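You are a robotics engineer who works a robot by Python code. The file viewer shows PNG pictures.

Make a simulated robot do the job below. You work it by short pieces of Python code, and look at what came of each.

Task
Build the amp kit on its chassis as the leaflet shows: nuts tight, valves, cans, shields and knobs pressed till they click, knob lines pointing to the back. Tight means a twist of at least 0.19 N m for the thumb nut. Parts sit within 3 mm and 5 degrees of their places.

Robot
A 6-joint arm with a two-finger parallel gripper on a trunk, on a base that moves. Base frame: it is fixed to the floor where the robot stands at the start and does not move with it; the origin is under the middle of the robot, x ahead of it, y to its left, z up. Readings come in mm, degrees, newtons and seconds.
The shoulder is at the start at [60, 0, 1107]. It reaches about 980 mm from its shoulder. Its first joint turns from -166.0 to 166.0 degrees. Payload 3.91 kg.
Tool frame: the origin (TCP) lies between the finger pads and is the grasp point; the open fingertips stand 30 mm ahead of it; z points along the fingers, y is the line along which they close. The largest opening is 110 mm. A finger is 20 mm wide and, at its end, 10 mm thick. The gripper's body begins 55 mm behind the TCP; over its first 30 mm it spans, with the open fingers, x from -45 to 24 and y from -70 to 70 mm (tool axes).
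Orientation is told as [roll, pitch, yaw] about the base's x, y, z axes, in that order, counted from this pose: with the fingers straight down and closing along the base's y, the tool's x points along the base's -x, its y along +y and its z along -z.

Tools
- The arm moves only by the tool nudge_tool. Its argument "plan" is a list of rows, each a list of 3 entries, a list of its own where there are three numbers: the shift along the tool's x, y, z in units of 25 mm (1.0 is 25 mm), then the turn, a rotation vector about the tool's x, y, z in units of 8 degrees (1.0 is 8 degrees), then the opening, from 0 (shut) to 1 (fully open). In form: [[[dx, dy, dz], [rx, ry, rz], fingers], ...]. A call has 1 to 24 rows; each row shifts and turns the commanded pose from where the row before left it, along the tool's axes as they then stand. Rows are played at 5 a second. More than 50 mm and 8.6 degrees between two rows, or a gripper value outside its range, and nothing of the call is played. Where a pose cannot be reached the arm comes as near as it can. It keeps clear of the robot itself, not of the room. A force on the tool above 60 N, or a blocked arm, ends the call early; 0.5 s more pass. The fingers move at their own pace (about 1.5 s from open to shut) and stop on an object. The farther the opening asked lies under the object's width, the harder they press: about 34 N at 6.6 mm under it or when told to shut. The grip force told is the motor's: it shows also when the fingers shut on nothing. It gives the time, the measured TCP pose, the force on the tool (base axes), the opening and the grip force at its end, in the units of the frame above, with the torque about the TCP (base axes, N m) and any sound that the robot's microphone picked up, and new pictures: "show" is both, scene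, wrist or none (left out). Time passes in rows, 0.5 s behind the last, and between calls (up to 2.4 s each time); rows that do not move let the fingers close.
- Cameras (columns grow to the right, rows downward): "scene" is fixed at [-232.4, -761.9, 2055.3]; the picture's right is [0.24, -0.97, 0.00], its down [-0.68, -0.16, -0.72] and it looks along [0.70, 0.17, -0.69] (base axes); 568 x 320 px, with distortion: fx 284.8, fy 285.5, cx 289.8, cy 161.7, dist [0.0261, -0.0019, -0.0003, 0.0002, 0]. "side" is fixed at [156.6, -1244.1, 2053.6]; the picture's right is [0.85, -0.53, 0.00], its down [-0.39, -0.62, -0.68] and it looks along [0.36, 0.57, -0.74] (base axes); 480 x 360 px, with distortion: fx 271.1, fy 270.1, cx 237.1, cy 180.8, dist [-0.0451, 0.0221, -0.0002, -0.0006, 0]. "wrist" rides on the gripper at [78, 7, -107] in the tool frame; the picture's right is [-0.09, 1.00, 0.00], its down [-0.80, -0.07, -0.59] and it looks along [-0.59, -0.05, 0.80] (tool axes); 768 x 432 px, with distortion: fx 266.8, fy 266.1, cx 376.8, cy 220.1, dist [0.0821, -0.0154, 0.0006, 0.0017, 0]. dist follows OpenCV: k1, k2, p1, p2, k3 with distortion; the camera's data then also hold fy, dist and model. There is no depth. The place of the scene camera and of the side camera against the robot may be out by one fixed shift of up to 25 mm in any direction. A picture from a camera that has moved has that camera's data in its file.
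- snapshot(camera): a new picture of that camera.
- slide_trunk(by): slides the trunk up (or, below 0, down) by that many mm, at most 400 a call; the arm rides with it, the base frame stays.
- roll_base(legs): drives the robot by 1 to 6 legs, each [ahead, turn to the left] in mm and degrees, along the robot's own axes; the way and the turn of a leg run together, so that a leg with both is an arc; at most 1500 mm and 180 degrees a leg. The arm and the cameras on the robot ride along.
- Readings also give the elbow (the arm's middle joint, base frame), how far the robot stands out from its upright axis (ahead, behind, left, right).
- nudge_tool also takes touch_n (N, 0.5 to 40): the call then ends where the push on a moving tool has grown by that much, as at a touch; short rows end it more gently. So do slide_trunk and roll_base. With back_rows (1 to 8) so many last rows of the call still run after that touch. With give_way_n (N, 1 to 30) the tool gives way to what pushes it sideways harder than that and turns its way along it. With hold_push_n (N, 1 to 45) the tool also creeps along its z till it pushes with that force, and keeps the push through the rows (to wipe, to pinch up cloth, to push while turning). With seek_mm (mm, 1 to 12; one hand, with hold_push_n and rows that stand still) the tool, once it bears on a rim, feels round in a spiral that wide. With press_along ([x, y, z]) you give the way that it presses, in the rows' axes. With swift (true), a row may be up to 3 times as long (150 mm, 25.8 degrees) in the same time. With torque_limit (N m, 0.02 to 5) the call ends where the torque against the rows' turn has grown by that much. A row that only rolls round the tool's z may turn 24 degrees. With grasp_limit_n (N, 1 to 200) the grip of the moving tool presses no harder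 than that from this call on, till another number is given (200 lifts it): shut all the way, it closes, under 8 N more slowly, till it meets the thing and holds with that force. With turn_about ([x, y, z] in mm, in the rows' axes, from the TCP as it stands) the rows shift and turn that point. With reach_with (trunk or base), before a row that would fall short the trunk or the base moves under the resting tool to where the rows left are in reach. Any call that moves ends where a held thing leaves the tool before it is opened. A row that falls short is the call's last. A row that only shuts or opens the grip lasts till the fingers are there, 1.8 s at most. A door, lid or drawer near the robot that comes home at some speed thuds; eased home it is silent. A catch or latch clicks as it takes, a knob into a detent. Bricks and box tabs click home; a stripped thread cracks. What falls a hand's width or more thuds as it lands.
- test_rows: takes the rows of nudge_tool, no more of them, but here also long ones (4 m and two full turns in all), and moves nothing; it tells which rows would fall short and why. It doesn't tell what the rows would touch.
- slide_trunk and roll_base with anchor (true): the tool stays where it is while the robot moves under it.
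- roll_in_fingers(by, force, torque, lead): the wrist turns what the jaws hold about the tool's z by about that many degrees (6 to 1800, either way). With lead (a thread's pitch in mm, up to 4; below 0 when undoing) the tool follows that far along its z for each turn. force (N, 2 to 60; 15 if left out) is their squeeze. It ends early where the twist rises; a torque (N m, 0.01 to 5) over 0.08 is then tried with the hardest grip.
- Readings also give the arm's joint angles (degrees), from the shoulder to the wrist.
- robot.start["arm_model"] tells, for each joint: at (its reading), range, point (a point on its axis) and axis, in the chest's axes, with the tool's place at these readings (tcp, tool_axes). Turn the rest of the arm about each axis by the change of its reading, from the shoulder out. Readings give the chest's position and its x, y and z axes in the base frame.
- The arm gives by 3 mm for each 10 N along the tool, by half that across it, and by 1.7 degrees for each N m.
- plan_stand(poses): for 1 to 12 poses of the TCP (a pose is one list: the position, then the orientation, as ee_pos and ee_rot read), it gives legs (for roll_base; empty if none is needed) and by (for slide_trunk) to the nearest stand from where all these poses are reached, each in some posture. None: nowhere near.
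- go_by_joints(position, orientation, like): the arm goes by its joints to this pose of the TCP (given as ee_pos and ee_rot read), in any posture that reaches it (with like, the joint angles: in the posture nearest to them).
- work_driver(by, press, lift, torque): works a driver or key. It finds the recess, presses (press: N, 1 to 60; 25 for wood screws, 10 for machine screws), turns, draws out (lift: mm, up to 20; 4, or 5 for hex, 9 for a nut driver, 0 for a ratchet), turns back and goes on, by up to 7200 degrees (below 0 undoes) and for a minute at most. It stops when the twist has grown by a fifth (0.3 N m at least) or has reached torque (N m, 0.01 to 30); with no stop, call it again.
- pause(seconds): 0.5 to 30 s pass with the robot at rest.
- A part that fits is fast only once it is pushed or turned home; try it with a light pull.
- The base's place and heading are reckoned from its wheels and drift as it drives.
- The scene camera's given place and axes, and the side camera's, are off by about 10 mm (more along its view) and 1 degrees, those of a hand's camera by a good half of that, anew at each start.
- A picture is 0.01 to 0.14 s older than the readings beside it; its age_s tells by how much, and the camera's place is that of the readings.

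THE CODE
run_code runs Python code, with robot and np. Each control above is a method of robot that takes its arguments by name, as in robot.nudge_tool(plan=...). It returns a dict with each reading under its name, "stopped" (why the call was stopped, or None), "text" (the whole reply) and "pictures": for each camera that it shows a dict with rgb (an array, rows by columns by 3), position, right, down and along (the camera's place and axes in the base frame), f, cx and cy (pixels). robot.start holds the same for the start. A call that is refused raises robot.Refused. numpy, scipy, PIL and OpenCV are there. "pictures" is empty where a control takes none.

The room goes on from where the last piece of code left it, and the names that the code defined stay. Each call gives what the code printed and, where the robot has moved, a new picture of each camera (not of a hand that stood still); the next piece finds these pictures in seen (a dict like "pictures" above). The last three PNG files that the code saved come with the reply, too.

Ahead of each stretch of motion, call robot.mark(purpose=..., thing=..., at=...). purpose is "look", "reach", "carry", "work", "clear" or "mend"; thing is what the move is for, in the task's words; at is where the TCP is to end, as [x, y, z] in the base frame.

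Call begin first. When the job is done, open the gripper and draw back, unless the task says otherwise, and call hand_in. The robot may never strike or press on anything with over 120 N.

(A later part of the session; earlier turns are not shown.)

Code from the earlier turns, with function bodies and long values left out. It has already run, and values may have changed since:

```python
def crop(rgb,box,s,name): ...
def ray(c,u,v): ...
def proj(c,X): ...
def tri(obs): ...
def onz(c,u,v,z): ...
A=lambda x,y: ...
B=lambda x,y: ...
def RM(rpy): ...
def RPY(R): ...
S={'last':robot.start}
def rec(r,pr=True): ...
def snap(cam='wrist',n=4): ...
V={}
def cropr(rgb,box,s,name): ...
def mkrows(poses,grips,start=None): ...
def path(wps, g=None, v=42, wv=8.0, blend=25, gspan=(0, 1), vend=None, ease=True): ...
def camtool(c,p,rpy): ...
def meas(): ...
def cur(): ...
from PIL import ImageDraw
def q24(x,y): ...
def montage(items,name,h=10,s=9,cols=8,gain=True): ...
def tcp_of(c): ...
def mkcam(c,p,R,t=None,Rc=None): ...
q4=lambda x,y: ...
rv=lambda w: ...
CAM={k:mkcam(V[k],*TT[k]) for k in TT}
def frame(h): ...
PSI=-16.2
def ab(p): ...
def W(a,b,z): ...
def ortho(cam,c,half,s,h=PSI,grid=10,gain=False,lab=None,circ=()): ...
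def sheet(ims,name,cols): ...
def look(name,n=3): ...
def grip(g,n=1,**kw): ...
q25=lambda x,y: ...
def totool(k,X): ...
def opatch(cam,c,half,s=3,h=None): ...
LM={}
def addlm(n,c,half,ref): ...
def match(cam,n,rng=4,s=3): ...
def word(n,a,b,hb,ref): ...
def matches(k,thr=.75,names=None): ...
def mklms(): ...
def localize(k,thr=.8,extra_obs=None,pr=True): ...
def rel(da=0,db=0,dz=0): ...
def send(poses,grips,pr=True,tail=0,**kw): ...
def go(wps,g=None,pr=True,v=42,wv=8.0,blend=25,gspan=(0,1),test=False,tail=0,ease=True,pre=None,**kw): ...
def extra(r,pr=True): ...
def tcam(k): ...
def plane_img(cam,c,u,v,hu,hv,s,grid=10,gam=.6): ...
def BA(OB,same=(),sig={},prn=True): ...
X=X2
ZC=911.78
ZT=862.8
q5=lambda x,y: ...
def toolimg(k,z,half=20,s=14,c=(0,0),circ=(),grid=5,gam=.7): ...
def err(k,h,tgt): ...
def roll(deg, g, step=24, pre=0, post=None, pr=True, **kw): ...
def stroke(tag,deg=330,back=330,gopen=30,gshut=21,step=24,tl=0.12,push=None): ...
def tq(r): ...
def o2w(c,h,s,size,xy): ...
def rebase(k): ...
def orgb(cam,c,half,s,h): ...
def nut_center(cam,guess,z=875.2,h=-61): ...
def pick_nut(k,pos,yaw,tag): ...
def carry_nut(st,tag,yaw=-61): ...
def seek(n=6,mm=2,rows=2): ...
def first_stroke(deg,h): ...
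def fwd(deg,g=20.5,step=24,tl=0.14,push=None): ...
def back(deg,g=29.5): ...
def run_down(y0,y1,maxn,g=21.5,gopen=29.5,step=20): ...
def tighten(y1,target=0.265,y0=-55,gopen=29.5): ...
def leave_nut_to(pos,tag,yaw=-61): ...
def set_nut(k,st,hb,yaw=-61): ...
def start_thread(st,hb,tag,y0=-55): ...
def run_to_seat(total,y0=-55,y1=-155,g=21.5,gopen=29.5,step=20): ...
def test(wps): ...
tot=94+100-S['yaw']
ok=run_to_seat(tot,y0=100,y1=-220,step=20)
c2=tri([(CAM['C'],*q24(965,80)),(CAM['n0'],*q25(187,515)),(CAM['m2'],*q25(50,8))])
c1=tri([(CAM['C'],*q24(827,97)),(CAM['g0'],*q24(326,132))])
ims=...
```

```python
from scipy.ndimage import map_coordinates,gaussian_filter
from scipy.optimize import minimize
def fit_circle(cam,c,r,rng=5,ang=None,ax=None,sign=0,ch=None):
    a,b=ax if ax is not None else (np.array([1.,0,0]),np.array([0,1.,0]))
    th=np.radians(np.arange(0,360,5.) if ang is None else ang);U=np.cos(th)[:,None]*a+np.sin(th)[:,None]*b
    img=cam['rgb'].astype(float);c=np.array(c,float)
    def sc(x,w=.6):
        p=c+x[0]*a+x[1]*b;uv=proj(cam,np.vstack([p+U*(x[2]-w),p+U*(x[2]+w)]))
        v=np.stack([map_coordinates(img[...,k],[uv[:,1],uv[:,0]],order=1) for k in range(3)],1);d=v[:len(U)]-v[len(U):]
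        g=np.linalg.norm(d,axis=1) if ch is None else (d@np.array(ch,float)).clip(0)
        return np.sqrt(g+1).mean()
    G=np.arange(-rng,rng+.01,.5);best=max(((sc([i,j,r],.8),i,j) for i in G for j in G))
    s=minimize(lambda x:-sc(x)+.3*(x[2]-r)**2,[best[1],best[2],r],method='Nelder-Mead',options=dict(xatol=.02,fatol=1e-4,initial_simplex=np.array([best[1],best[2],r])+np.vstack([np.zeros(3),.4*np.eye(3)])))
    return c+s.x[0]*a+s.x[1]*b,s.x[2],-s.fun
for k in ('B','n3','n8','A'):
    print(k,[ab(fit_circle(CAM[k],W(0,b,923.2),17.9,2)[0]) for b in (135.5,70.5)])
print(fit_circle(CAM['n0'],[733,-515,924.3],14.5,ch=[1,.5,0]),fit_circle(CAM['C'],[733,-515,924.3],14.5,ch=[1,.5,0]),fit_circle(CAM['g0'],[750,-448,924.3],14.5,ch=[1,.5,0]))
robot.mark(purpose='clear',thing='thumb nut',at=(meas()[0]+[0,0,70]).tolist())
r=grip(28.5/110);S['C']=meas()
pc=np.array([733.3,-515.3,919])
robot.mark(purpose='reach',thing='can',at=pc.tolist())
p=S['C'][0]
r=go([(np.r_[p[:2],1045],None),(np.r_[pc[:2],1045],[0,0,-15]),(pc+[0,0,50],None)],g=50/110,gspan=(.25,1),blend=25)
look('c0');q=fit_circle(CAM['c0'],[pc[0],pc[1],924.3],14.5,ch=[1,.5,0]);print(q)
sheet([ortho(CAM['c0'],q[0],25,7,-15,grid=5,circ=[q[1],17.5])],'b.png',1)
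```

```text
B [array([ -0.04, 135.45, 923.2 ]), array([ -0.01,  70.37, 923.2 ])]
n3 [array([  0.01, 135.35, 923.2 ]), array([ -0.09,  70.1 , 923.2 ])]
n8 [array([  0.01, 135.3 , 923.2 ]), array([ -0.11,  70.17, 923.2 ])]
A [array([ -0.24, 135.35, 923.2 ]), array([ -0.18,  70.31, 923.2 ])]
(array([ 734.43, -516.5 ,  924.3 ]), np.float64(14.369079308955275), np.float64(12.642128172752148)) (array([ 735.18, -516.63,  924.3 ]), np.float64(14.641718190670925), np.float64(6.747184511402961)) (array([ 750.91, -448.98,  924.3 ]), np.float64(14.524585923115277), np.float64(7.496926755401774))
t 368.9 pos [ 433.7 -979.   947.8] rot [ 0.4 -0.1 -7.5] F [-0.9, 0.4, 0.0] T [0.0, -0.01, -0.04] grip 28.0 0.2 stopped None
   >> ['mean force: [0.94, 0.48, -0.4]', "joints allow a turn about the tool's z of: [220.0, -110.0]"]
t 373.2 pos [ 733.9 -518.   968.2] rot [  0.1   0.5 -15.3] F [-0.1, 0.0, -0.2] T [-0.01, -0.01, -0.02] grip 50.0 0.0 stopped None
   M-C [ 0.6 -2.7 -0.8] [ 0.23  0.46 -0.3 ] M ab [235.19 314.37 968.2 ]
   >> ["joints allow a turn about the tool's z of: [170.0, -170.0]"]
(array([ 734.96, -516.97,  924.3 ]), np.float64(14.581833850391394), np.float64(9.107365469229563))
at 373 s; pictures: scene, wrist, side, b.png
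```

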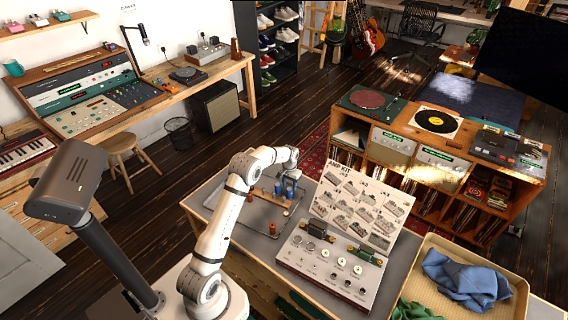

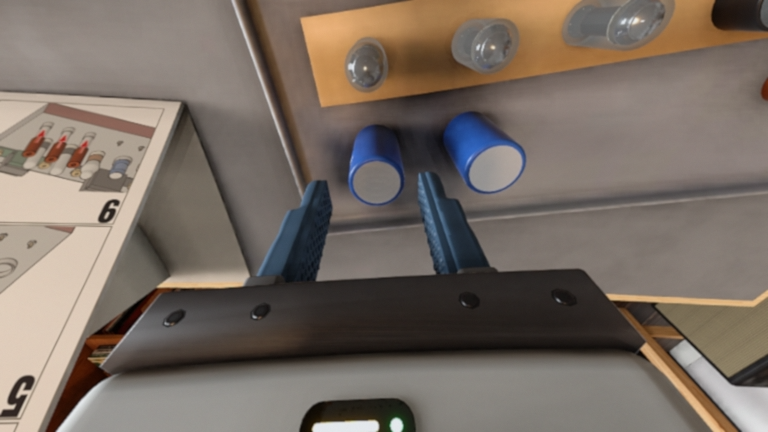

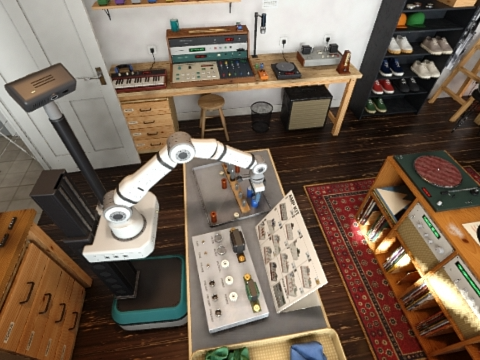

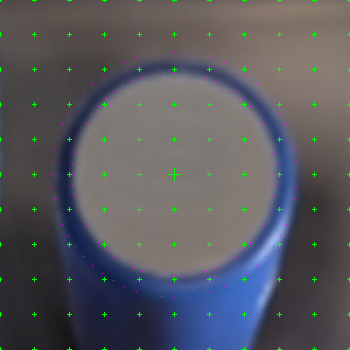

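```python
SK={'f1':(0.0,135.35),'f2':(-0.1,70.25)}
TX=(np.array([1.,0,0]),np.array([0,1.,0]))
def pick(k,pos,z,yaw,gopen,tag,gshut=0,**kw):
    rebase(k);tg=np.r_[pos[:2],z];zc=S['C'][0][2]
    r=go([(np.r_[pos[:2],zc-12],[0,0,yaw]),(tg,None)],g=gopen/110,v=18,blend=4,pr=False)
    look(tag+'o');r=grip(gshut,**kw);return look(tag)
def carry(name,tgt,z,zt,yaw=PSI,via=None,tag=None,zfin=None):
    p=S['C'][0];tg=W(*tgt,z)
    robot.mark(purpose='carry',thing=name,at=W(*tgt,zfin or z).tolist())
    r=go([(np.r_[p[:2],zt],None)]+(via or [])+[(np.r_[tg[:2],zt],[0,0,yaw]),(tg,None)],blend=25)
    look(tag);return localize(tag)
cB=fit_circle(CAM['c0'],[750.6,-448.8,924.3],14.5,ch=[1,.5,0])[0];print(cB)
c=pick('c0',q[0],919,-15,48,'c1')
zt=c['tcp'][0][2]-924.3;h=fit_circle(tcam('c1'),[0,0,zt],14.5,ch=[1,.5,0]);print(h)
carry('can',SK['f2'],919+(923.2-ZT)+10,1065,tag='c2',zfin=968)
h2=fit_circle(tcam('c2'),[0,0,zt],14.5,ch=[1,.5,0]);print(h2)
sheet([toolimg(k,zt,25,7,circ=[14.5,17.5]) for k in ('c1','c2')]+[ortho(CAM['c2'],W(*SK['f2'],923.2),25,7,grid=5,circ=[17.9])],'b.png',3)
```

```text
[ 750.9  -448.83  924.3 ]
t 375.1 pos [ 736.5 -516.4  920. ] rot [  0.   -0.2 -14.8] F [-0.8, 0.0, 1.4] T [0.04, -0.01, 0.03] grip 33.9 34.0 stopped None
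   >> ['mean force: [0.17, -0.1, 0.33]', "joints allow a turn about the tool's z of: [170.0, -170.0]"]
(array([ 0.68, -0.05, -3.89]), np.float64(14.556259561073444), np.float64(9.39133207858076))
t 378.6 pos [ 440.9 -684.9  988.1] rot [ -0.2  -0.5 -15.8] F [0.3, -0.5, -0.8] T [0.0, -0.02, 0.01] grip 33.9 33.9 stopped None
   M-C [ 1.05  1.88 -1.3 ] [-0.33 -0.43  0.4 ] M ab [  0.38  72.35 988.1 ]
   >> ["joints allow a turn about the tool's z of: [200.0, -140.0]"]
loc c2 15 lm ['rect', 'pow1', 'pow2', 'FIL1L', 'FIL1R', 'FIL2L', 'FIL2R', 'RECTL', 'RECTR', 'POW1L', 'POW1R', 'POW2L', 'rectb', 'pow1b', 'pow2b'] dx [ 0.01  0.78 -0.73  0.07  0.01 -0.16] rms px 0.08 
   TCP ab [  0.83  72.16 987.75] [ -0.27  -0.42 -15.76]  C ab [ -0.1   70.25 989.4 ]
(array([ 0.64, -0.04, -3.89]), np.float64(14.558218302351895), np.float64(9.142994075018864))
at 379 s; pictures: scene, wrist, side, b.png
```

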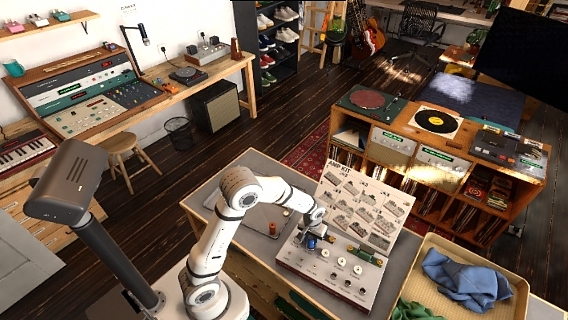

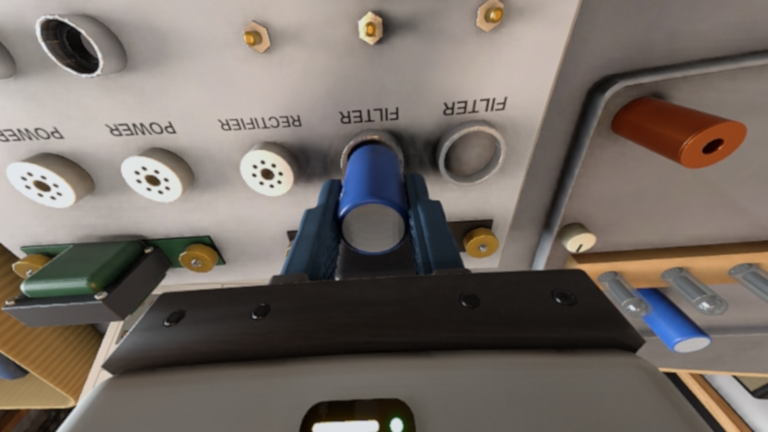

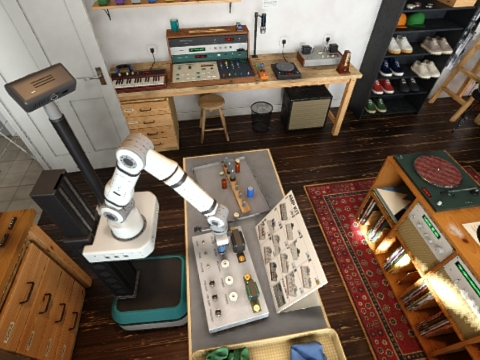

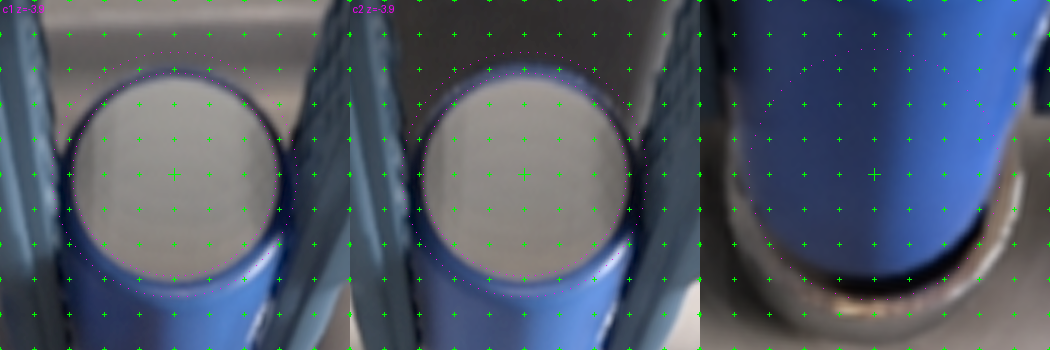

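```python
hbot=fit_circle(tcam('c2'),[0.6,0,57.6],17.3,rng=2,ang=np.arange(-55,56,5.));print(hbot)
def align(k,hb,tgt,zb,yaw=PSI,tol=0.6):
    rebase(k);R=RM([0,0,yaw]);tg=W(*tgt,zb)-R@hb
    r=go([(tg,[0,0,yaw])],v=12,pr=False)
    look(k+'a');p,R=localize(k+'a',pr=False);print('   tilt',RPY(R));e,z=err(k+'a',hb,tgt)
    if np.linalg.norm(e)>tol:
        r=go([(rel(e[0],e[1],-0.5),None)],pr=False);look(k+'a');localize(k+'a',pr=False);e,z=err(k+'a',hb,tgt)
    return e,z
def press(k,hb,tgt,e,z,zseat,F=22,v=2.5):
    r=go([(rel(e[0],e[1],-1),None),(rel(e[0],e[1],zseat-z-F*0.3-2),None)],v=v,ease=False,blend=0,touch_n=F)
    look(k+'b');localize(k+'b',pr=False);e,z=err(k+'b',hb,tgt);return r,z
hb=np.array([0.6,0,57.6])
e,z=align('c2',hb,SK['f2'],926)
robot.mark(purpose='work',thing='can',at=W(*SK['f2'],ZC+57.6).tolist())
r,z=press('c2',hb,SK['f2'],e,z,ZC,F=22)
print(r['text'])
print(fit_circle(tcam('c2b'),[0,0,zt],14.5,ch=[1,.5,0]))
```

```text
(array([ 1.14, -0.58, 57.6 ]), np.float64(17.34856491727716), np.float64(8.414351539117954))
   tilt [  0.14   0.2  -16.5 ]
   part at [  0.42  69.91 927.19] err [-0.52  0.34]
   part at [ -0.96  70.16 926.71] err [0.86 0.09]
t 381.8 pos [ 440.7 -686.1  969.8] rot [  0.1   0.  -16.5] F [-1.9, 3.3, 20.8] T [0.08, 0.04, 0.03] grip 33.9 33.8 stopped None
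   M-C [-0.17  0.52 10.23] [ 0.1  -0.03 -0.3 ] M ab [  0.53  71.14 969.8 ]
   >> ["joints allow a turn about the tool's z of: [200.0, -140.0]", 'heard: snap']
   part at [  0.28  70.7  912.37] err [-0.38 -0.45]
time: 381.8
ee_pos: [440.7, -686.1, 969.8]
ee_rot: [0.1, 0.0, -16.5]
contact_force: [-1.9, 3.3, 20.8]
ft_torque: [0.08, 0.04, 0.03]
grip_width: 33.9
finger_force: 33.8
joint angles: [19.5, 26.1, 0.0, 117.6, 0.1, 36.4, -28.8]
elbow: [267.6, -509.8, 1451.1]
joints allow a turn about the tool's z of: [200.0, -140.0]
trunk travel left (down, up): [-532.0, 78.0]
robot x, y, heading: [65.2, -336.4, -25.6]
stands out: [549.0, 260.0, 263.0, 263.0]
chest position: [62.8, -334.3, 1107.9]
chest axes: [[0.9008, -0.4342, 0.0015], [0.4342, 0.9008, -0.0006], [-0.001, 0.0012, 1.0]]
heard: snap
(array([ 0.68, -0.01, -3.89]), np.float64(14.586792810516908), np.float64(8.93148280086774))
at 382 s; pictures: scene, wrist, side
```

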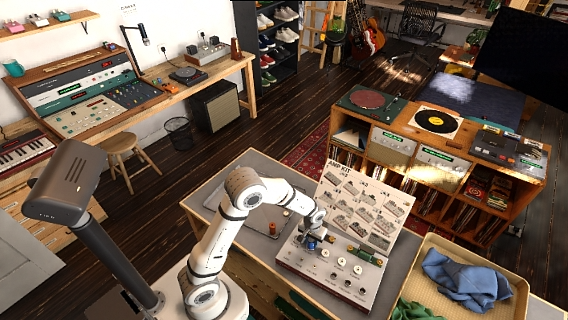

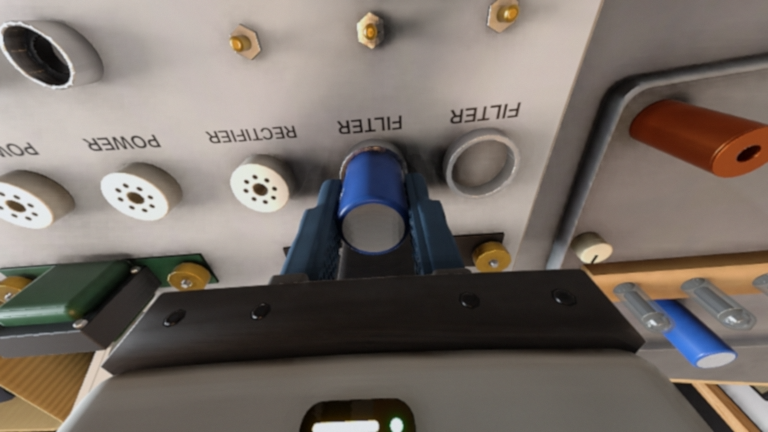

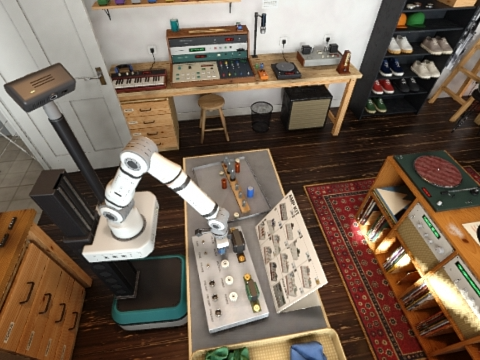

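```python
def pull(k,hb,tgt,zseat,mm=2.0):
    F=S['last']['contact_force'][2];dz=meas()[0][2]-S['C'][0][2]
    r=go([(rel(0,0,dz+mm),None)],v=6,tail=2,pr=False)
    m=[l for l in r['text'].split('\n') if l.startswith(('mean force','heard'))]
    look(k+'p');localize(k+'p',pr=False);e,z=err(k+'p',hb,tgt);print('pull: F',r['contact_force'],m,'rose %.1f'%(z-zseat));return r['contact_force'][2],z-zseat
def release_to(name,gopen,nxt,pos,z,zt,yaw,g2,tag,hov=50,via=None):
    robot.mark(purpose='clear',thing=name,at=rel(0,0,60).tolist())
    r=grip(gopen/110);look(tag+'r');localize(tag+'r',pr=False);rebase(tag+'r')
    pc=np.r_[pos[:2],z];robot.mark(purpose='reach',thing=nxt,at=pc.tolist());p=S['C'][0]
    r=go([(np.r_[p[:2],zt],[0,0,S['yaw']])]+(via or [])+[(np.r_[pc[:2],zt],[0,0,yaw]),(pc+[0,0,hov],None)],g=g2/110,gspan=(.2,1),blend=22)
    return look(tag)
F,dz=pull('c2',hb,SK['f2'],z)
if dz<1.0:
    release_to('can',44,'can',cB,919,1045,-15,50,'d0')
    q=fit_circle(CAM['d0'],[cB[0],cB[1],924.3],14.5,ch=[1,.5,0]);print(q)
```

```text
part at [  0.66  70.11 916.41] err [-0.76  0.14]
pull: F [0.4, 1.8, -0.6] ['mean force: [-0.43, 0.72, -0.37]', 'heard: pop'] rose 4.0
at 383 s; pictures: scene, wrist, side
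```

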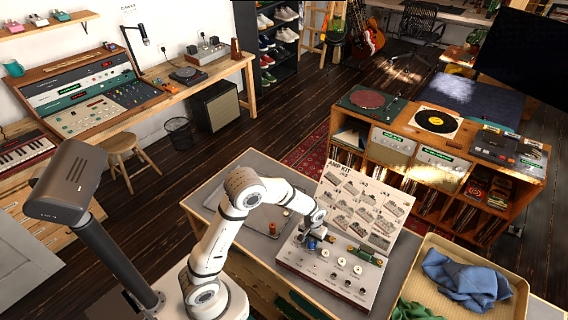

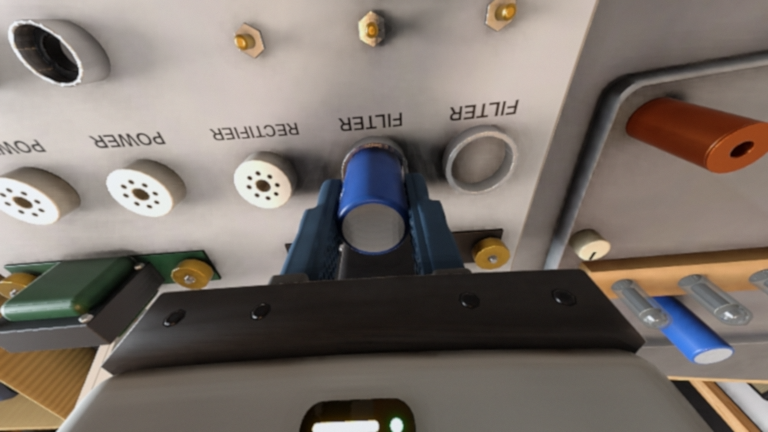

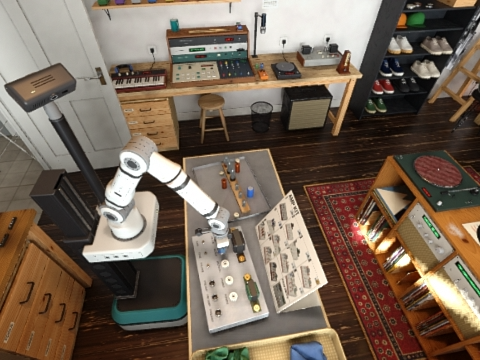

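```python
def heard(r): return [l for l in r['text'].split('\n') if l.startswith('heard')]
def press(k,hb,tgt,e,z,zseat,F=22,v=2.5):
    S['zoff']=z-S['C'][0][2]          # part's bottom minus commanded z, in free air
    r=go([(rel(e[0],e[1],-1),None),(rel(e[0],e[1],zseat-z-F/2.6),None)],v=v,ease=False,blend=0,touch_n=F+6,pr=False)
    print('press: F',r['contact_force'],'T',r['ft_torque'],heard(r),r['stopped'])
    look(k+'b');localize(k+'b',pr=False);e,z=err(k+'b',hb,tgt);return r,z
def pull(k,hb,tgt,zseat,mm=1.1):
    dz=zseat-S['zoff']-S['C'][0][2]
    r=go([(rel(0,0,dz+mm),None)],v=4,tail=2,pr=False)
    m=[l for l in r['text'].split('\n') if l.startswith(('mean force','heard'))]
    look(k+'p');localize(k+'p',pr=False);e,z=err(k+'p',hb,tgt);print('pull: up %.1f F'%(dz+mm),r['contact_force'],m,'rose %.1f'%(z-zseat));return r,z-zseat
robot.mark(purpose='mend',thing='can',at=W(*SK['f2'],ZC+57.6).tolist())
r=go([(rel(-0.5,0,9),None)],v=6,pr=False)
look('c3');localize('c3',pr=False);e,z=err('c3',hb,SK['f2'])
r,z=press('c3',hb,SK['f2'],e,z,912.2,F=20)
if heard(r): r,dz=pull('c3',hb,SK['f2'],z)
```

```text
part at [ -0.57  69.14 924.34] err [0.47 1.11]
press: F [-1.9, 2.0, 18.3] T [0.13, 0.09, -0.01] ['heard: snap'] None
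   part at [  0.21  70.71 912.43] err [-0.31 -0.46]
   part at [  0.21  70.72 912.42] err [-0.31 -0.47]
pull: up 9.0 F [0.8, -2.4, -4.6] ['mean force: [0.16, -2.36, -5.34]'] rose -0.0
at 387 s; pictures: scene, wrist, side
```

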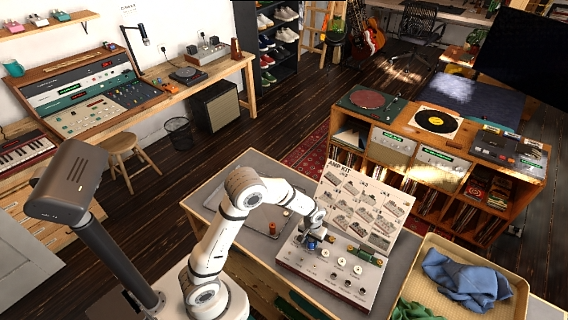

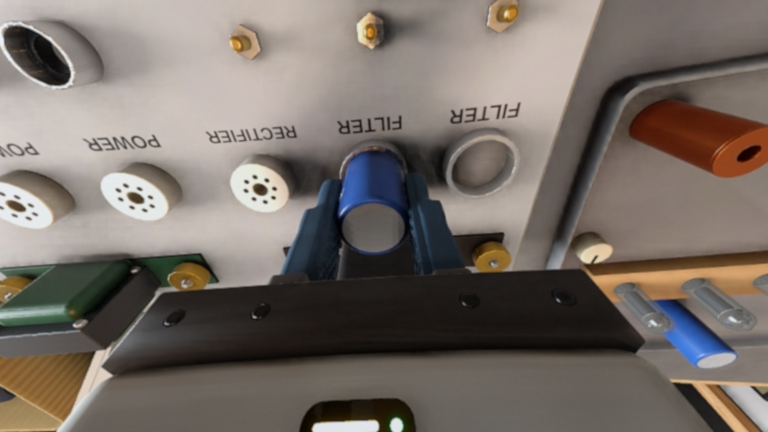

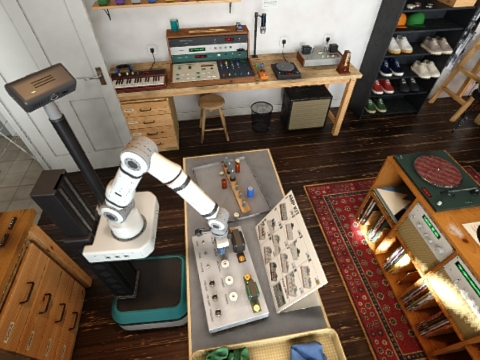

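```python
def pull(k,hb,tgt,zseat,N=2.5):
    dz=(S['last']['contact_force'][2]+N)/2.62
    r=go([(rel(0,0,dz),None)],v=4,tail=2,pr=False)
    m=[l for l in r['text'].split('\n') if l.startswith(('mean force','heard'))]
    look(k+'p');localize(k+'p',pr=False);e,z=err(k+'p',hb,tgt);print('pull: up %.1f'%dz,m,'rose %.1f'%(z-zseat));return r,z-zseat
def release_to(name,gopen,nxt,pos,z,zt,yaw,g2,tag,hov=50,via=None):
    robot.mark(purpose='clear',thing=name,at=rel(0,0,60).tolist())
    r=grip(gopen/110);look(tag+'r');localize(tag+'r',pr=False);rebase(tag+'r')
    pc=np.r_[pos[:2],z];robot.mark(purpose='reach',thing=nxt,at=pc.tolist());p=S['C'][0]
    r=go([(np.r_[p[:2],zt],[0,0,S['yaw']])]+(via or [])+[(np.r_[pc[:2],zt],[0,0,yaw]),(pc+[0,0,hov],None)],g=g2/110,gspan=(.2,1),blend=22)
    return look(tag)
release_to('can',44,'can',cB,919,1045,-15,50,'d0')
q=fit_circle(CAM['d0'],[cB[0],cB[1],924.3],14.5,ch=[1,.5,0]);print(q)
if np.linalg.norm(q[0][:2]-cB[:2])<2.5:
    c=pick('d0',q[0],919,-15,48,'d1')
    zt=c['tcp'][0][2]-924.3;h=fit_circle(tcam('d1'),[0,0,zt],14.5,ch=[1,.5,0]);print(h)
    carry('can',SK['f1'],919+(923.2-ZT)+10,1030,tag='d2',zfin=968)
    print(fit_circle(tcam('d2'),[0,0,zt],14.5,ch=[1,.5,0]),fit_circle(tcam('d2'),[h[0][0],0,zt+61.5],17.3,rng=2,ang=np.arange(-55,56,5.)))
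```

```text
t 388.5 pos [ 441.7 -685.9  970.7] rot [ -0.1   0.2 -16.4] F [0.1, 0.1, 0.8] T [-0.01, 0.0, -0.02] grip 43.7 0.0 stopped None
   >> ['mean force: [-0.27, 0.08, -1.02]', "joints allow a turn about the tool's z of: [200.0, -140.0]"]
t 391.7 pos [ 752.5 -448.9  969.6] rot [ -0.1   0.1 -15. ] F [0.0, -0.2, 0.7] T [0.03, 0.02, -0.02] grip 49.9 0.1 stopped None
   M-C [ 1.6  -0.07  0.6 ] [-0.07  0.12  0.  ] M ab [233.77 385.91 969.6 ]
   >> ["joints allow a turn about the tool's z of: [160.0, -180.0]"]
(array([ 751.24, -449.34,  924.3 ]), np.float64(14.556431257983846), np.float64(8.999688845547887))
t 393.9 pos [ 751.1 -448.2  918.3] rot [ -0.1   0.2 -15. ] F [0.2, 0.7, -0.7] T [-0.01, -0.01, 0.0] grip 33.8 33.9 stopped None
   >> ['mean force: [-0.17, 0.07, -0.05]', "joints allow a turn about the tool's z of: [160.0, -180.0]"]
(array([-0.7 , -0.06, -5.5 ]), np.float64(14.628944419961378), np.float64(9.54565767499753))
t 396.9 pos [ 455.7 -626.   990.7] rot [  0.1   0.1 -15.9] F [0.1, 0.0, -1.1] T [0.0, 0.0, 0.0] grip 33.8 34.5 stopped None
   M-C [-2.41 -1.71  1.3 ] [0.12 0.07 0.3 ] M ab [ -1.84 133.04 990.7 ]
   >> ["joints allow a turn about the tool's z of: [190.0, -150.0]"]
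loc d2 12 lm ['rect', 'pow1', 'FIL1L', 'FIL1R', 'FIL2L', 'FIL2R', 'RECTL', 'RECTR', 'POW1L', 'POW1R', 'rectb', 'pow1b'] dx [ 0.47  0.54  0.31 -0.02  0.01 -0.12] rms px 0.09 
   TCP ab [ -1.05 132.7  990.48] [  0.17   0.18 -15.95]  C ab [ -0.   135.35 989.4 ]
(array([-0.75, -0.05, -5.5 ]), np.float64(14.577817479446017), np.float64(8.71839956302698)) (array([-0.37, -0.05, 56.  ]), np.float64(17.2945666806822), np.float64(8.127113841890191))
at 397 s; pictures: scene, wrist, side
```

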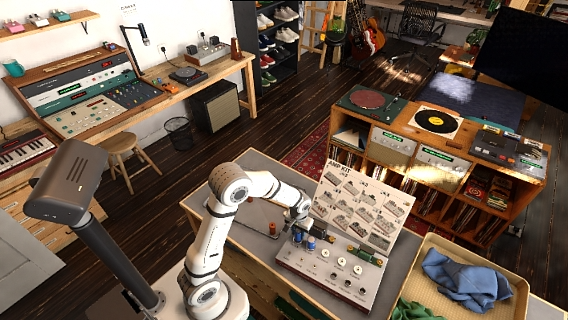

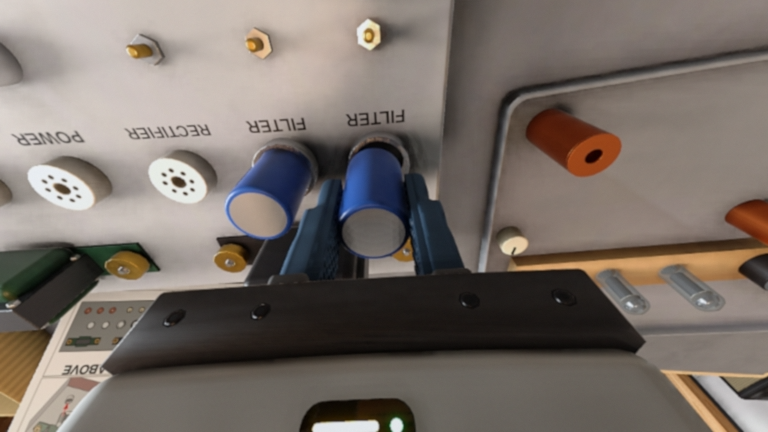

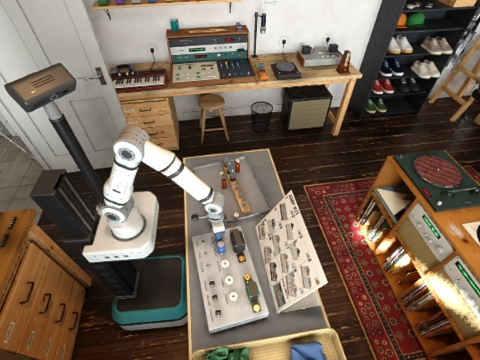

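```python
hb=np.array([-0.6,-0.05,56.0])
e,z=align('d2',hb,SK['f1'],926,tol=1.0)
robot.mark(purpose='work',thing='can',at=W(*SK['f1'],ZC+56).tolist())
r,z=press('d2',hb,SK['f1'],e,z,912.2,F=19)
if heard(r): r,dz=pull('d2',hb,SK['f1'],z)
ZR=877.3
ua,ub=frame(-13.5)
def sideview(k,c,hw=28,h0=-8,h1=108,s=5):
    cam=CAM[k];d=np.array(c)-cam['position'];d[2]=0;d/=np.linalg.norm(d);u=np.array([d[1],-d[0],0])
    im=plane_img(cam,np.array(c)+[0,0,(h0+h1)/2],u,[0,0,1],hw,(h1-h0)/2,s,grid=10,gam=.7);ImageDraw.Draw(im).text((3,3),k,fill=(255,0,255));return im
VP={'p1':np.array([723.3,-304.8,ZR])}
for n,i in (('p2',1),('re',2),('v1',-1),('v2',-2),('v3',-3)): VP[n]=VP['p1']+ub*61*i
ims=[ortho(CAM[k],VP[n],25,5,-13.5,grid=5,circ=[16 if n in('p1','p2','re') else 10.5],lab=n+k,gain=.7) for n,k in (('re','D'),('p2','D'),('p1','D'),('v1','c0'),('v2','c0'),('v3','c0'))]
sheet(ims,'a.png',6)
sheet([sideview(k,VP[n]) for n,k in (('re','C'),('p2','C'),('p1','C'),('v1','B'),('v2','m2'),('v3','m5'))],'b.png',6)
```

```text
tilt [ -0.32  -0.06 -16.47]
   part at [  0.08 136.86 925.57] err [-0.08 -1.51]
   part at [ -0.19 135.13 925.2 ] err [0.19 0.22]
press: F [-0.9, -0.5, 20.0] T [0.29, 0.18, -0.03] ['heard: snap'] None
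   part at [  0.12 135.65 912.24] err [-0.12 -0.3 ]
   part at [  0.12 135.65 912.24] err [-0.12 -0.3 ]
pull: up 8.6 ['mean force: [-2.78, -1.15, -1.95]'] rose -0.0
at 401 s; pictures: scene, wrist, side, a.png, b.png
```

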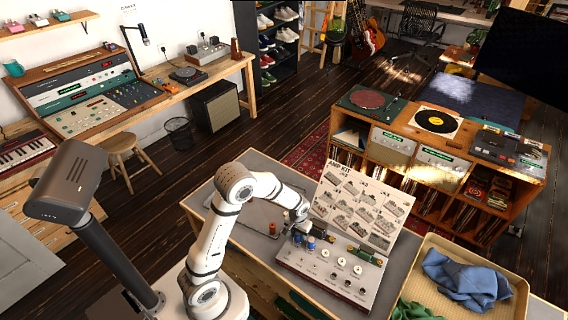

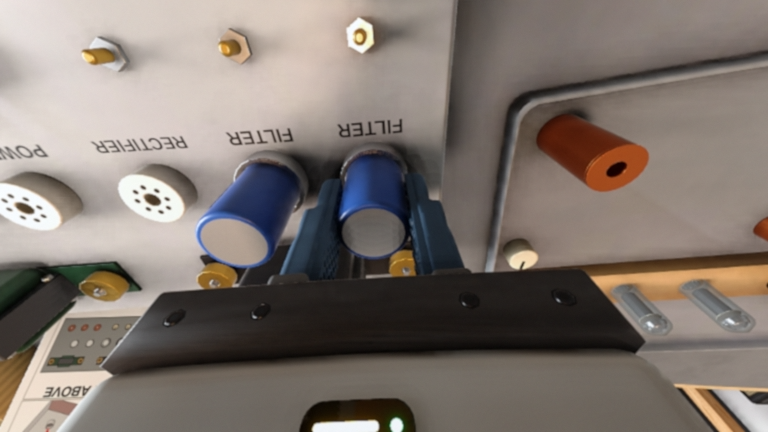

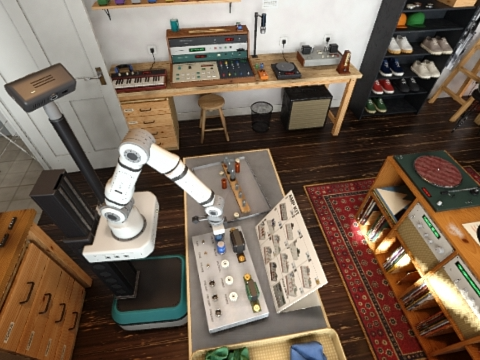

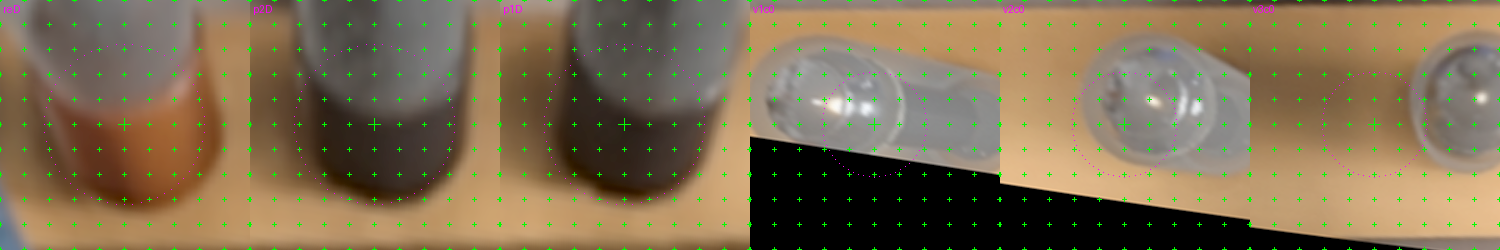

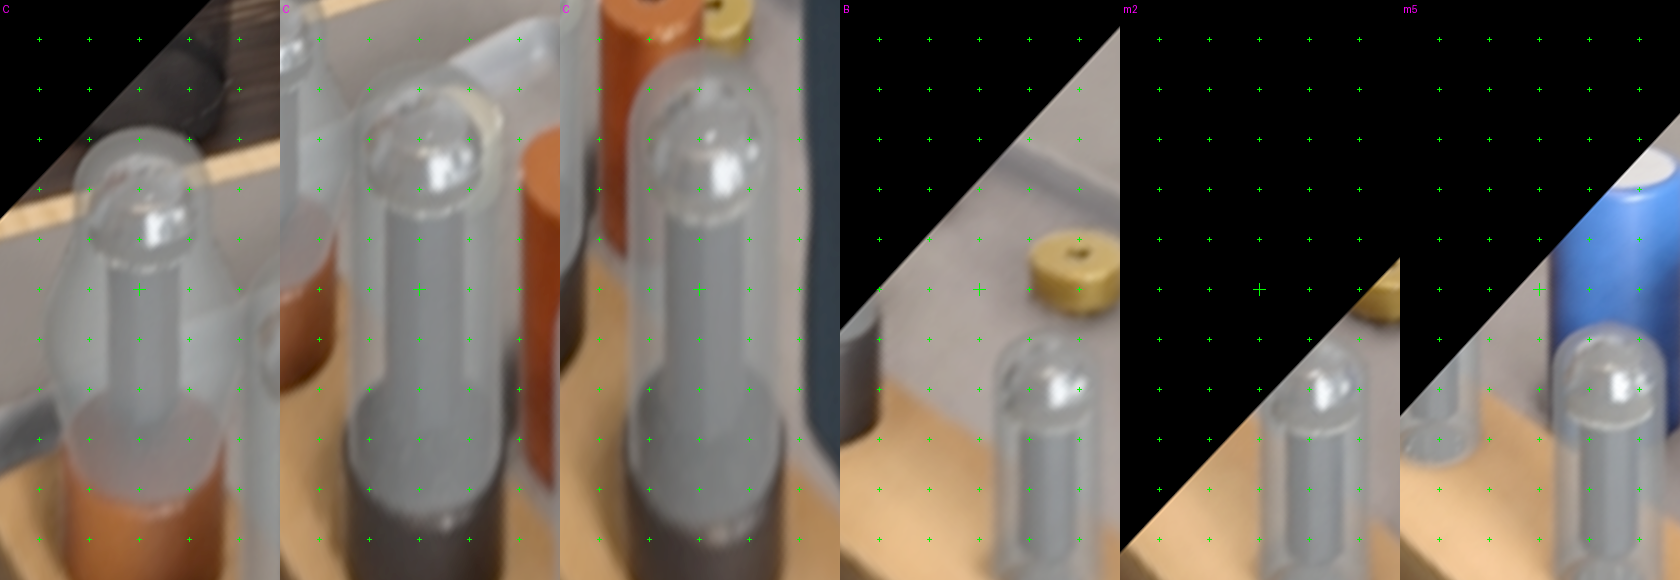

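```python
pr_=VP['re']-2.2*ub
release_to('can',44,'rectifier valve',pr_,930,1045,-13.5,50,'r0',hov=68)
c=CAM['r0']
fb=fit_circle(c,pr_,16,rng=4,ang=np.arange(-13.5+110,-13.5+251,5.));print(fb, c['tcp'][0])
ims=[ortho(c,fb[0]+[0,0,z],25,8,-13.5,grid=5,circ=[16,19],gain=.7) for z in (0,18,38)]
sheet(ims,'a.png',3);cropr(V['r0']['rgb'],(170,60,580,290),3,'b.png')
```

```text
t 402.1 pos [ 458.1 -623.9  968.8] rot [ -0.2  -0.1 -16.3] F [0.7, -1.0, 1.3] T [0.0, 0.01, -0.02] grip 43.6 0.1 stopped None
   >> ['mean force: [-1.4, -0.69, -0.85]', "joints allow a turn about the tool's z of: [190.0, -150.0]"]
t 406.0 pos [ 751.5 -189.9  996. ] rot [ -0.2  -0.3 -13.7] F [-0.3, 0.4, 0.5] T [-0.01, -0.02, 0.04] grip 49.8 0.0 stopped None
   M-C [ 0.23 -1.59 -2.  ] [-0.26 -0.24 -0.2 ] M ab [160.55 634.35 996.  ]
   >> ["joints allow a turn about the tool's z of: [140.0, -200.0]"]
(array([ 748.79, -189.26,  877.3 ]), np.float64(15.957517221466397), np.float64(5.4890394158818605)) [ 751.06 -189.99  996.32]
at 406 s; pictures: scene, wrist, side, a.png, b.png
```

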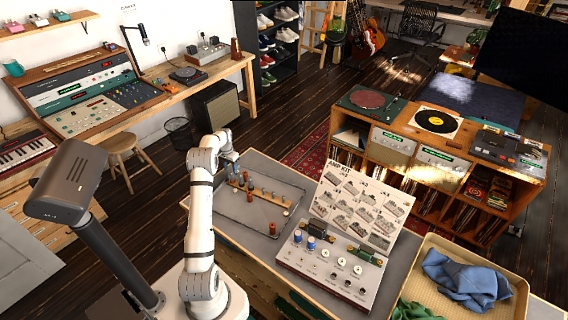

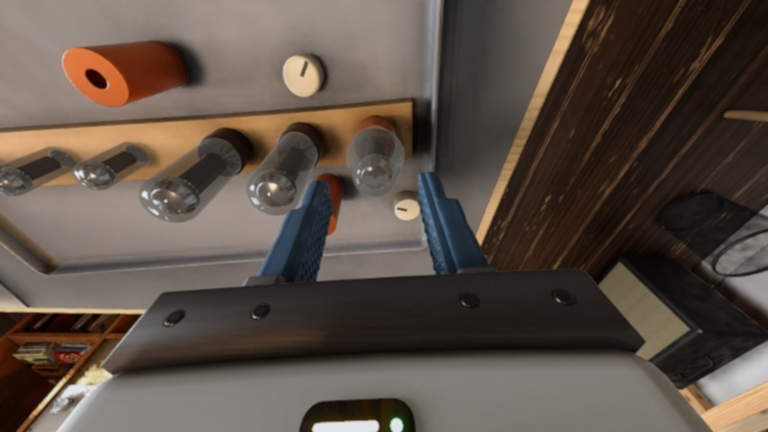

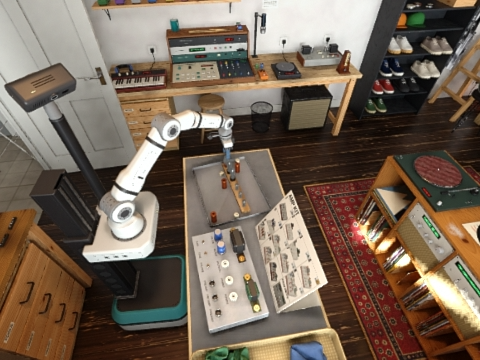

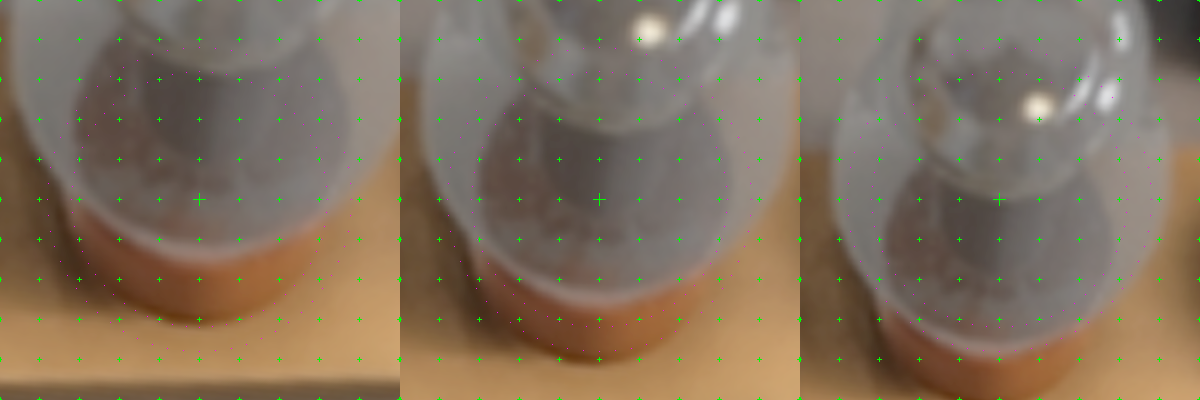

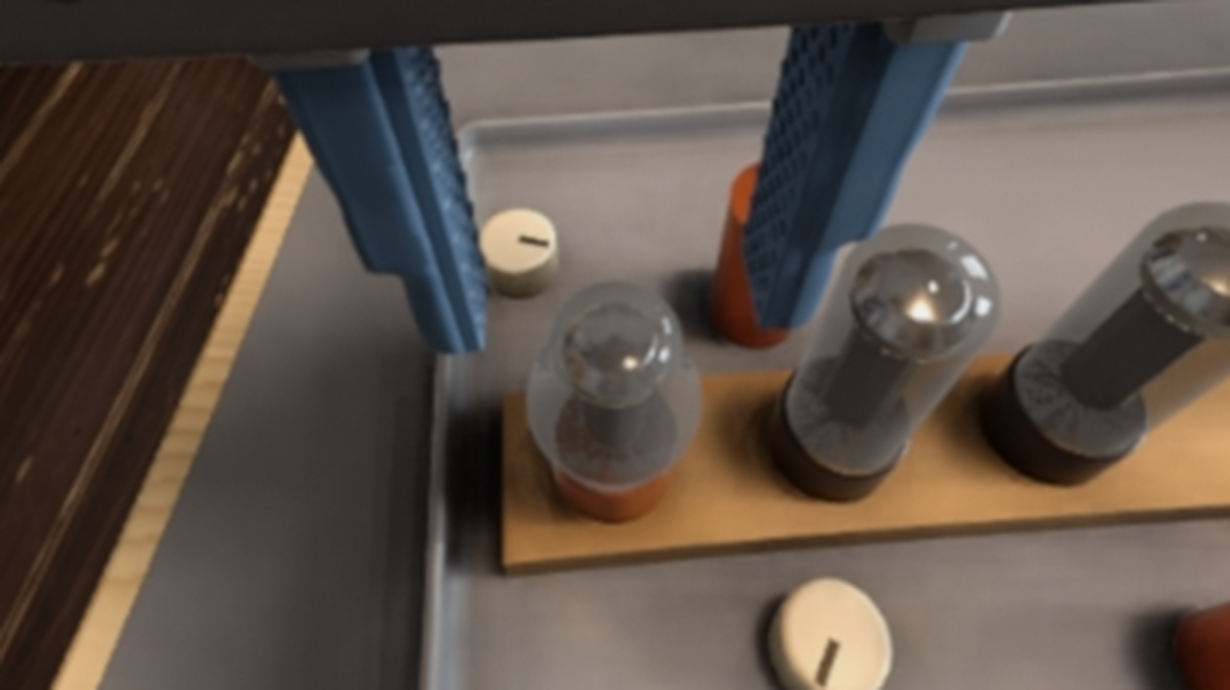

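```python
for n in ('p1','p2'):
    f=fit_circle(CAM['r0'],VP[n]-2*ub,16,rng=4,ang=np.arange(-13.5+100,-13.5+215,5.));print(n,f);VP[n]=f[0]
def pick(k,pos,z,yaw,gopen,tag,gshut=0,guard=None,**kw):
    rebase(k);tg=np.r_[pos[:2],z];zc=S['C'][0][2]
    r=go([(np.r_[pos[:2],zc-12],[0,0,yaw]),(tg,None)],g=gopen/110,v=5 if guard else 18,ease=not guard,blend=4,pr=False,**({'touch_n':guard} if guard else {}))
    if r['stopped']: raise Exception(r['stopped'])
    look(tag+'o');r=grip(gshut,**kw);return look(tag)
pv=fb[0]+0.5*ua
c=pick('r0',pv,930,-13.5,50,'r1',guard=4,grasp_limit_n=20)
zb=c['tcp'][0][2]-ZR;print(zb,totool('r1',pv))
robot.mark(purpose='carry',thing='rectifier valve',at=W(0,0,926.8+zb).tolist())
r=go([(rel(0,0,45),None)],v=15)
look('r2')
sheet([toolimg(k,zb,30,7,circ=[16]) for k in ('r1o','r1','r2')]+[ortho(CAM['r2'],pv,30,7,-13.5,grid=5,gain=.7)],'a.png',4)
```

```text
p1 (array([ 721.92, -306.18,  877.3 ]), np.float64(15.907888864599414), np.float64(8.259973323658945))
p2 (array([ 735.6 , -247.47,  877.3 ]), np.float64(16.040085425691267), np.float64(7.630883713645538))
t 410.1 pos [ 749.6 -186.3  933.5] rot [  0.1   0.5 -13.5] F [0.7, 0.0, 0.8] T [0.05, 0.02, 0.05] grip 39.9 17.9 stopped None
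   >> ['mean force: [-0.08, 0.0, 0.65]', "joints allow a turn about the tool's z of: [140.0, -200.0]"]
54.877390427714545 [-1.2  -2.64 54.86]
t 411.6 pos [ 747.3 -186.7  977.6] rot [  0.1   0.3 -13.5] F [1.0, 0.2, 0.3] T [0.02, 0.04, 0.03] grip 39.5 18.1 stopped None
   M-C [-1.97  2.68  2.6 ] [ 0.17  0.27 -0.  ] M ab [155.62 636.25 977.6 ]
   >> ["joints allow a turn about the tool's z of: [140.0, -200.0]"]
at 412 s; pictures: scene, wrist, side, a.png
```

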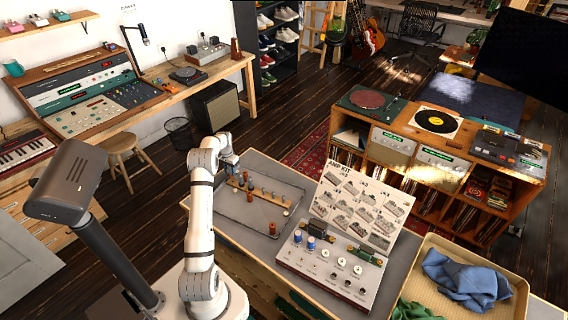

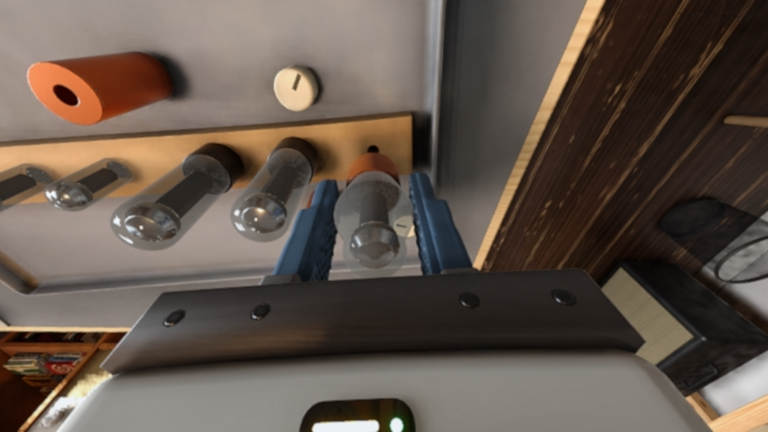

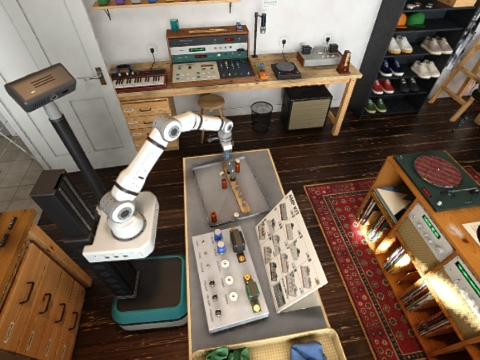

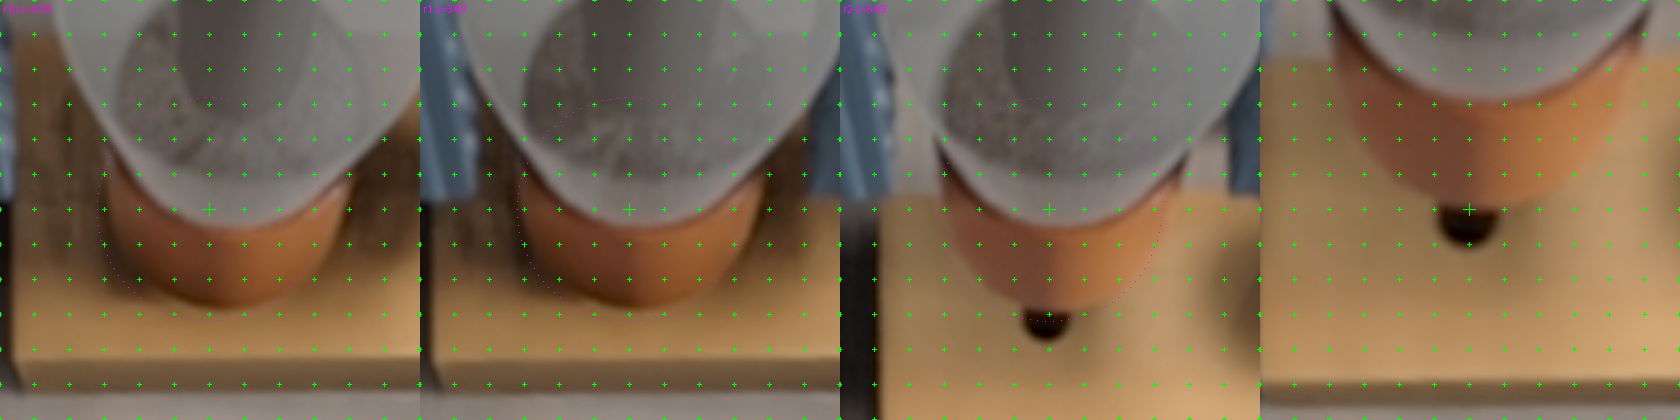

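```python
ZS=926.75
for n,ks in (('rect',('nA2','nA5','d2','c2')),('pow1',('nA2','nB2','nB2b','c2')),('pow2',('nB2','nB2b','g6','g3'))):
    qs=[ab(fit_circle(CAM[k],X[n],4.25,rng=1.5)[0])[:2] for k in ks if k not in('g6','g3')];print(n,np.array(qs).round(2).tolist());SK[n]=tuple(np.mean(qs,0))
carry('rectifier valve',SK['rect'],ZS+zb+22,1068,tag='r3',zfin=ZS+zb)
hb_=fit_circle(tcam('r3'),[-1.6,-0.3,zb],16,rng=2,ang=np.arange(-70,71,5.));print(hb_)
sheet([toolimg('r3',zb,30,7,circ=[16]),toolimg('r3',zb-22,30,7,circ=[16]),ortho(CAM['r3'],W(*SK['rect'],ZS),30,7,grid=5,circ=[4.25,17])],'a.png',3)
```

```text
rect [[0.05, 0.41], [0.01, 0.41], [-0.16, 0.52], [-0.25, 0.47]]
pow1 [[-0.0, -74.61], [-0.05, -74.7], [-0.03, -74.65], [-0.13, -74.5]]
pow2 [[-0.05, -144.66], [-0.05, -144.62]]
t 416.3 pos [ 422.8 -751.3 1006.3] rot [ -0.1   0.1 -16.1] F [-0.2, -0.6, -1.1] T [0.01, 0.04, -0.02] grip 39.5 17.5 stopped None
   M-C [2.41 2.51 2.67] [-0.07  0.12  0.1 ] M ab [   1.53    3.53 1006.3 ]
   >> ["joints allow a turn about the tool's z of: [200.0, -130.0]"]
loc r3 14 lm ['pow1', 'pow2', 'FIL1L', 'FIL1R', 'FIL2L', 'FIL2R', 'RECTL', 'RECTR', 'POW1L', 'POW1R', 'POW2L', 'POW2R', 'pow1b', 'pow2b'] dx [-0.27  0.22 -0.63 -0.    0.04 -0.02] rms px 0.06 
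   TCP ab [   1.11    2.54 1005.69] [  0.02   0.08 -16.14]  C ab [  -0.09    0.46 1003.63]
(array([-1.16, -1.04, 54.88]), np.float64(15.674762523091635), np.float64(9.380181114722939))
at 416 s; pictures: scene, wrist, side, a.png
```

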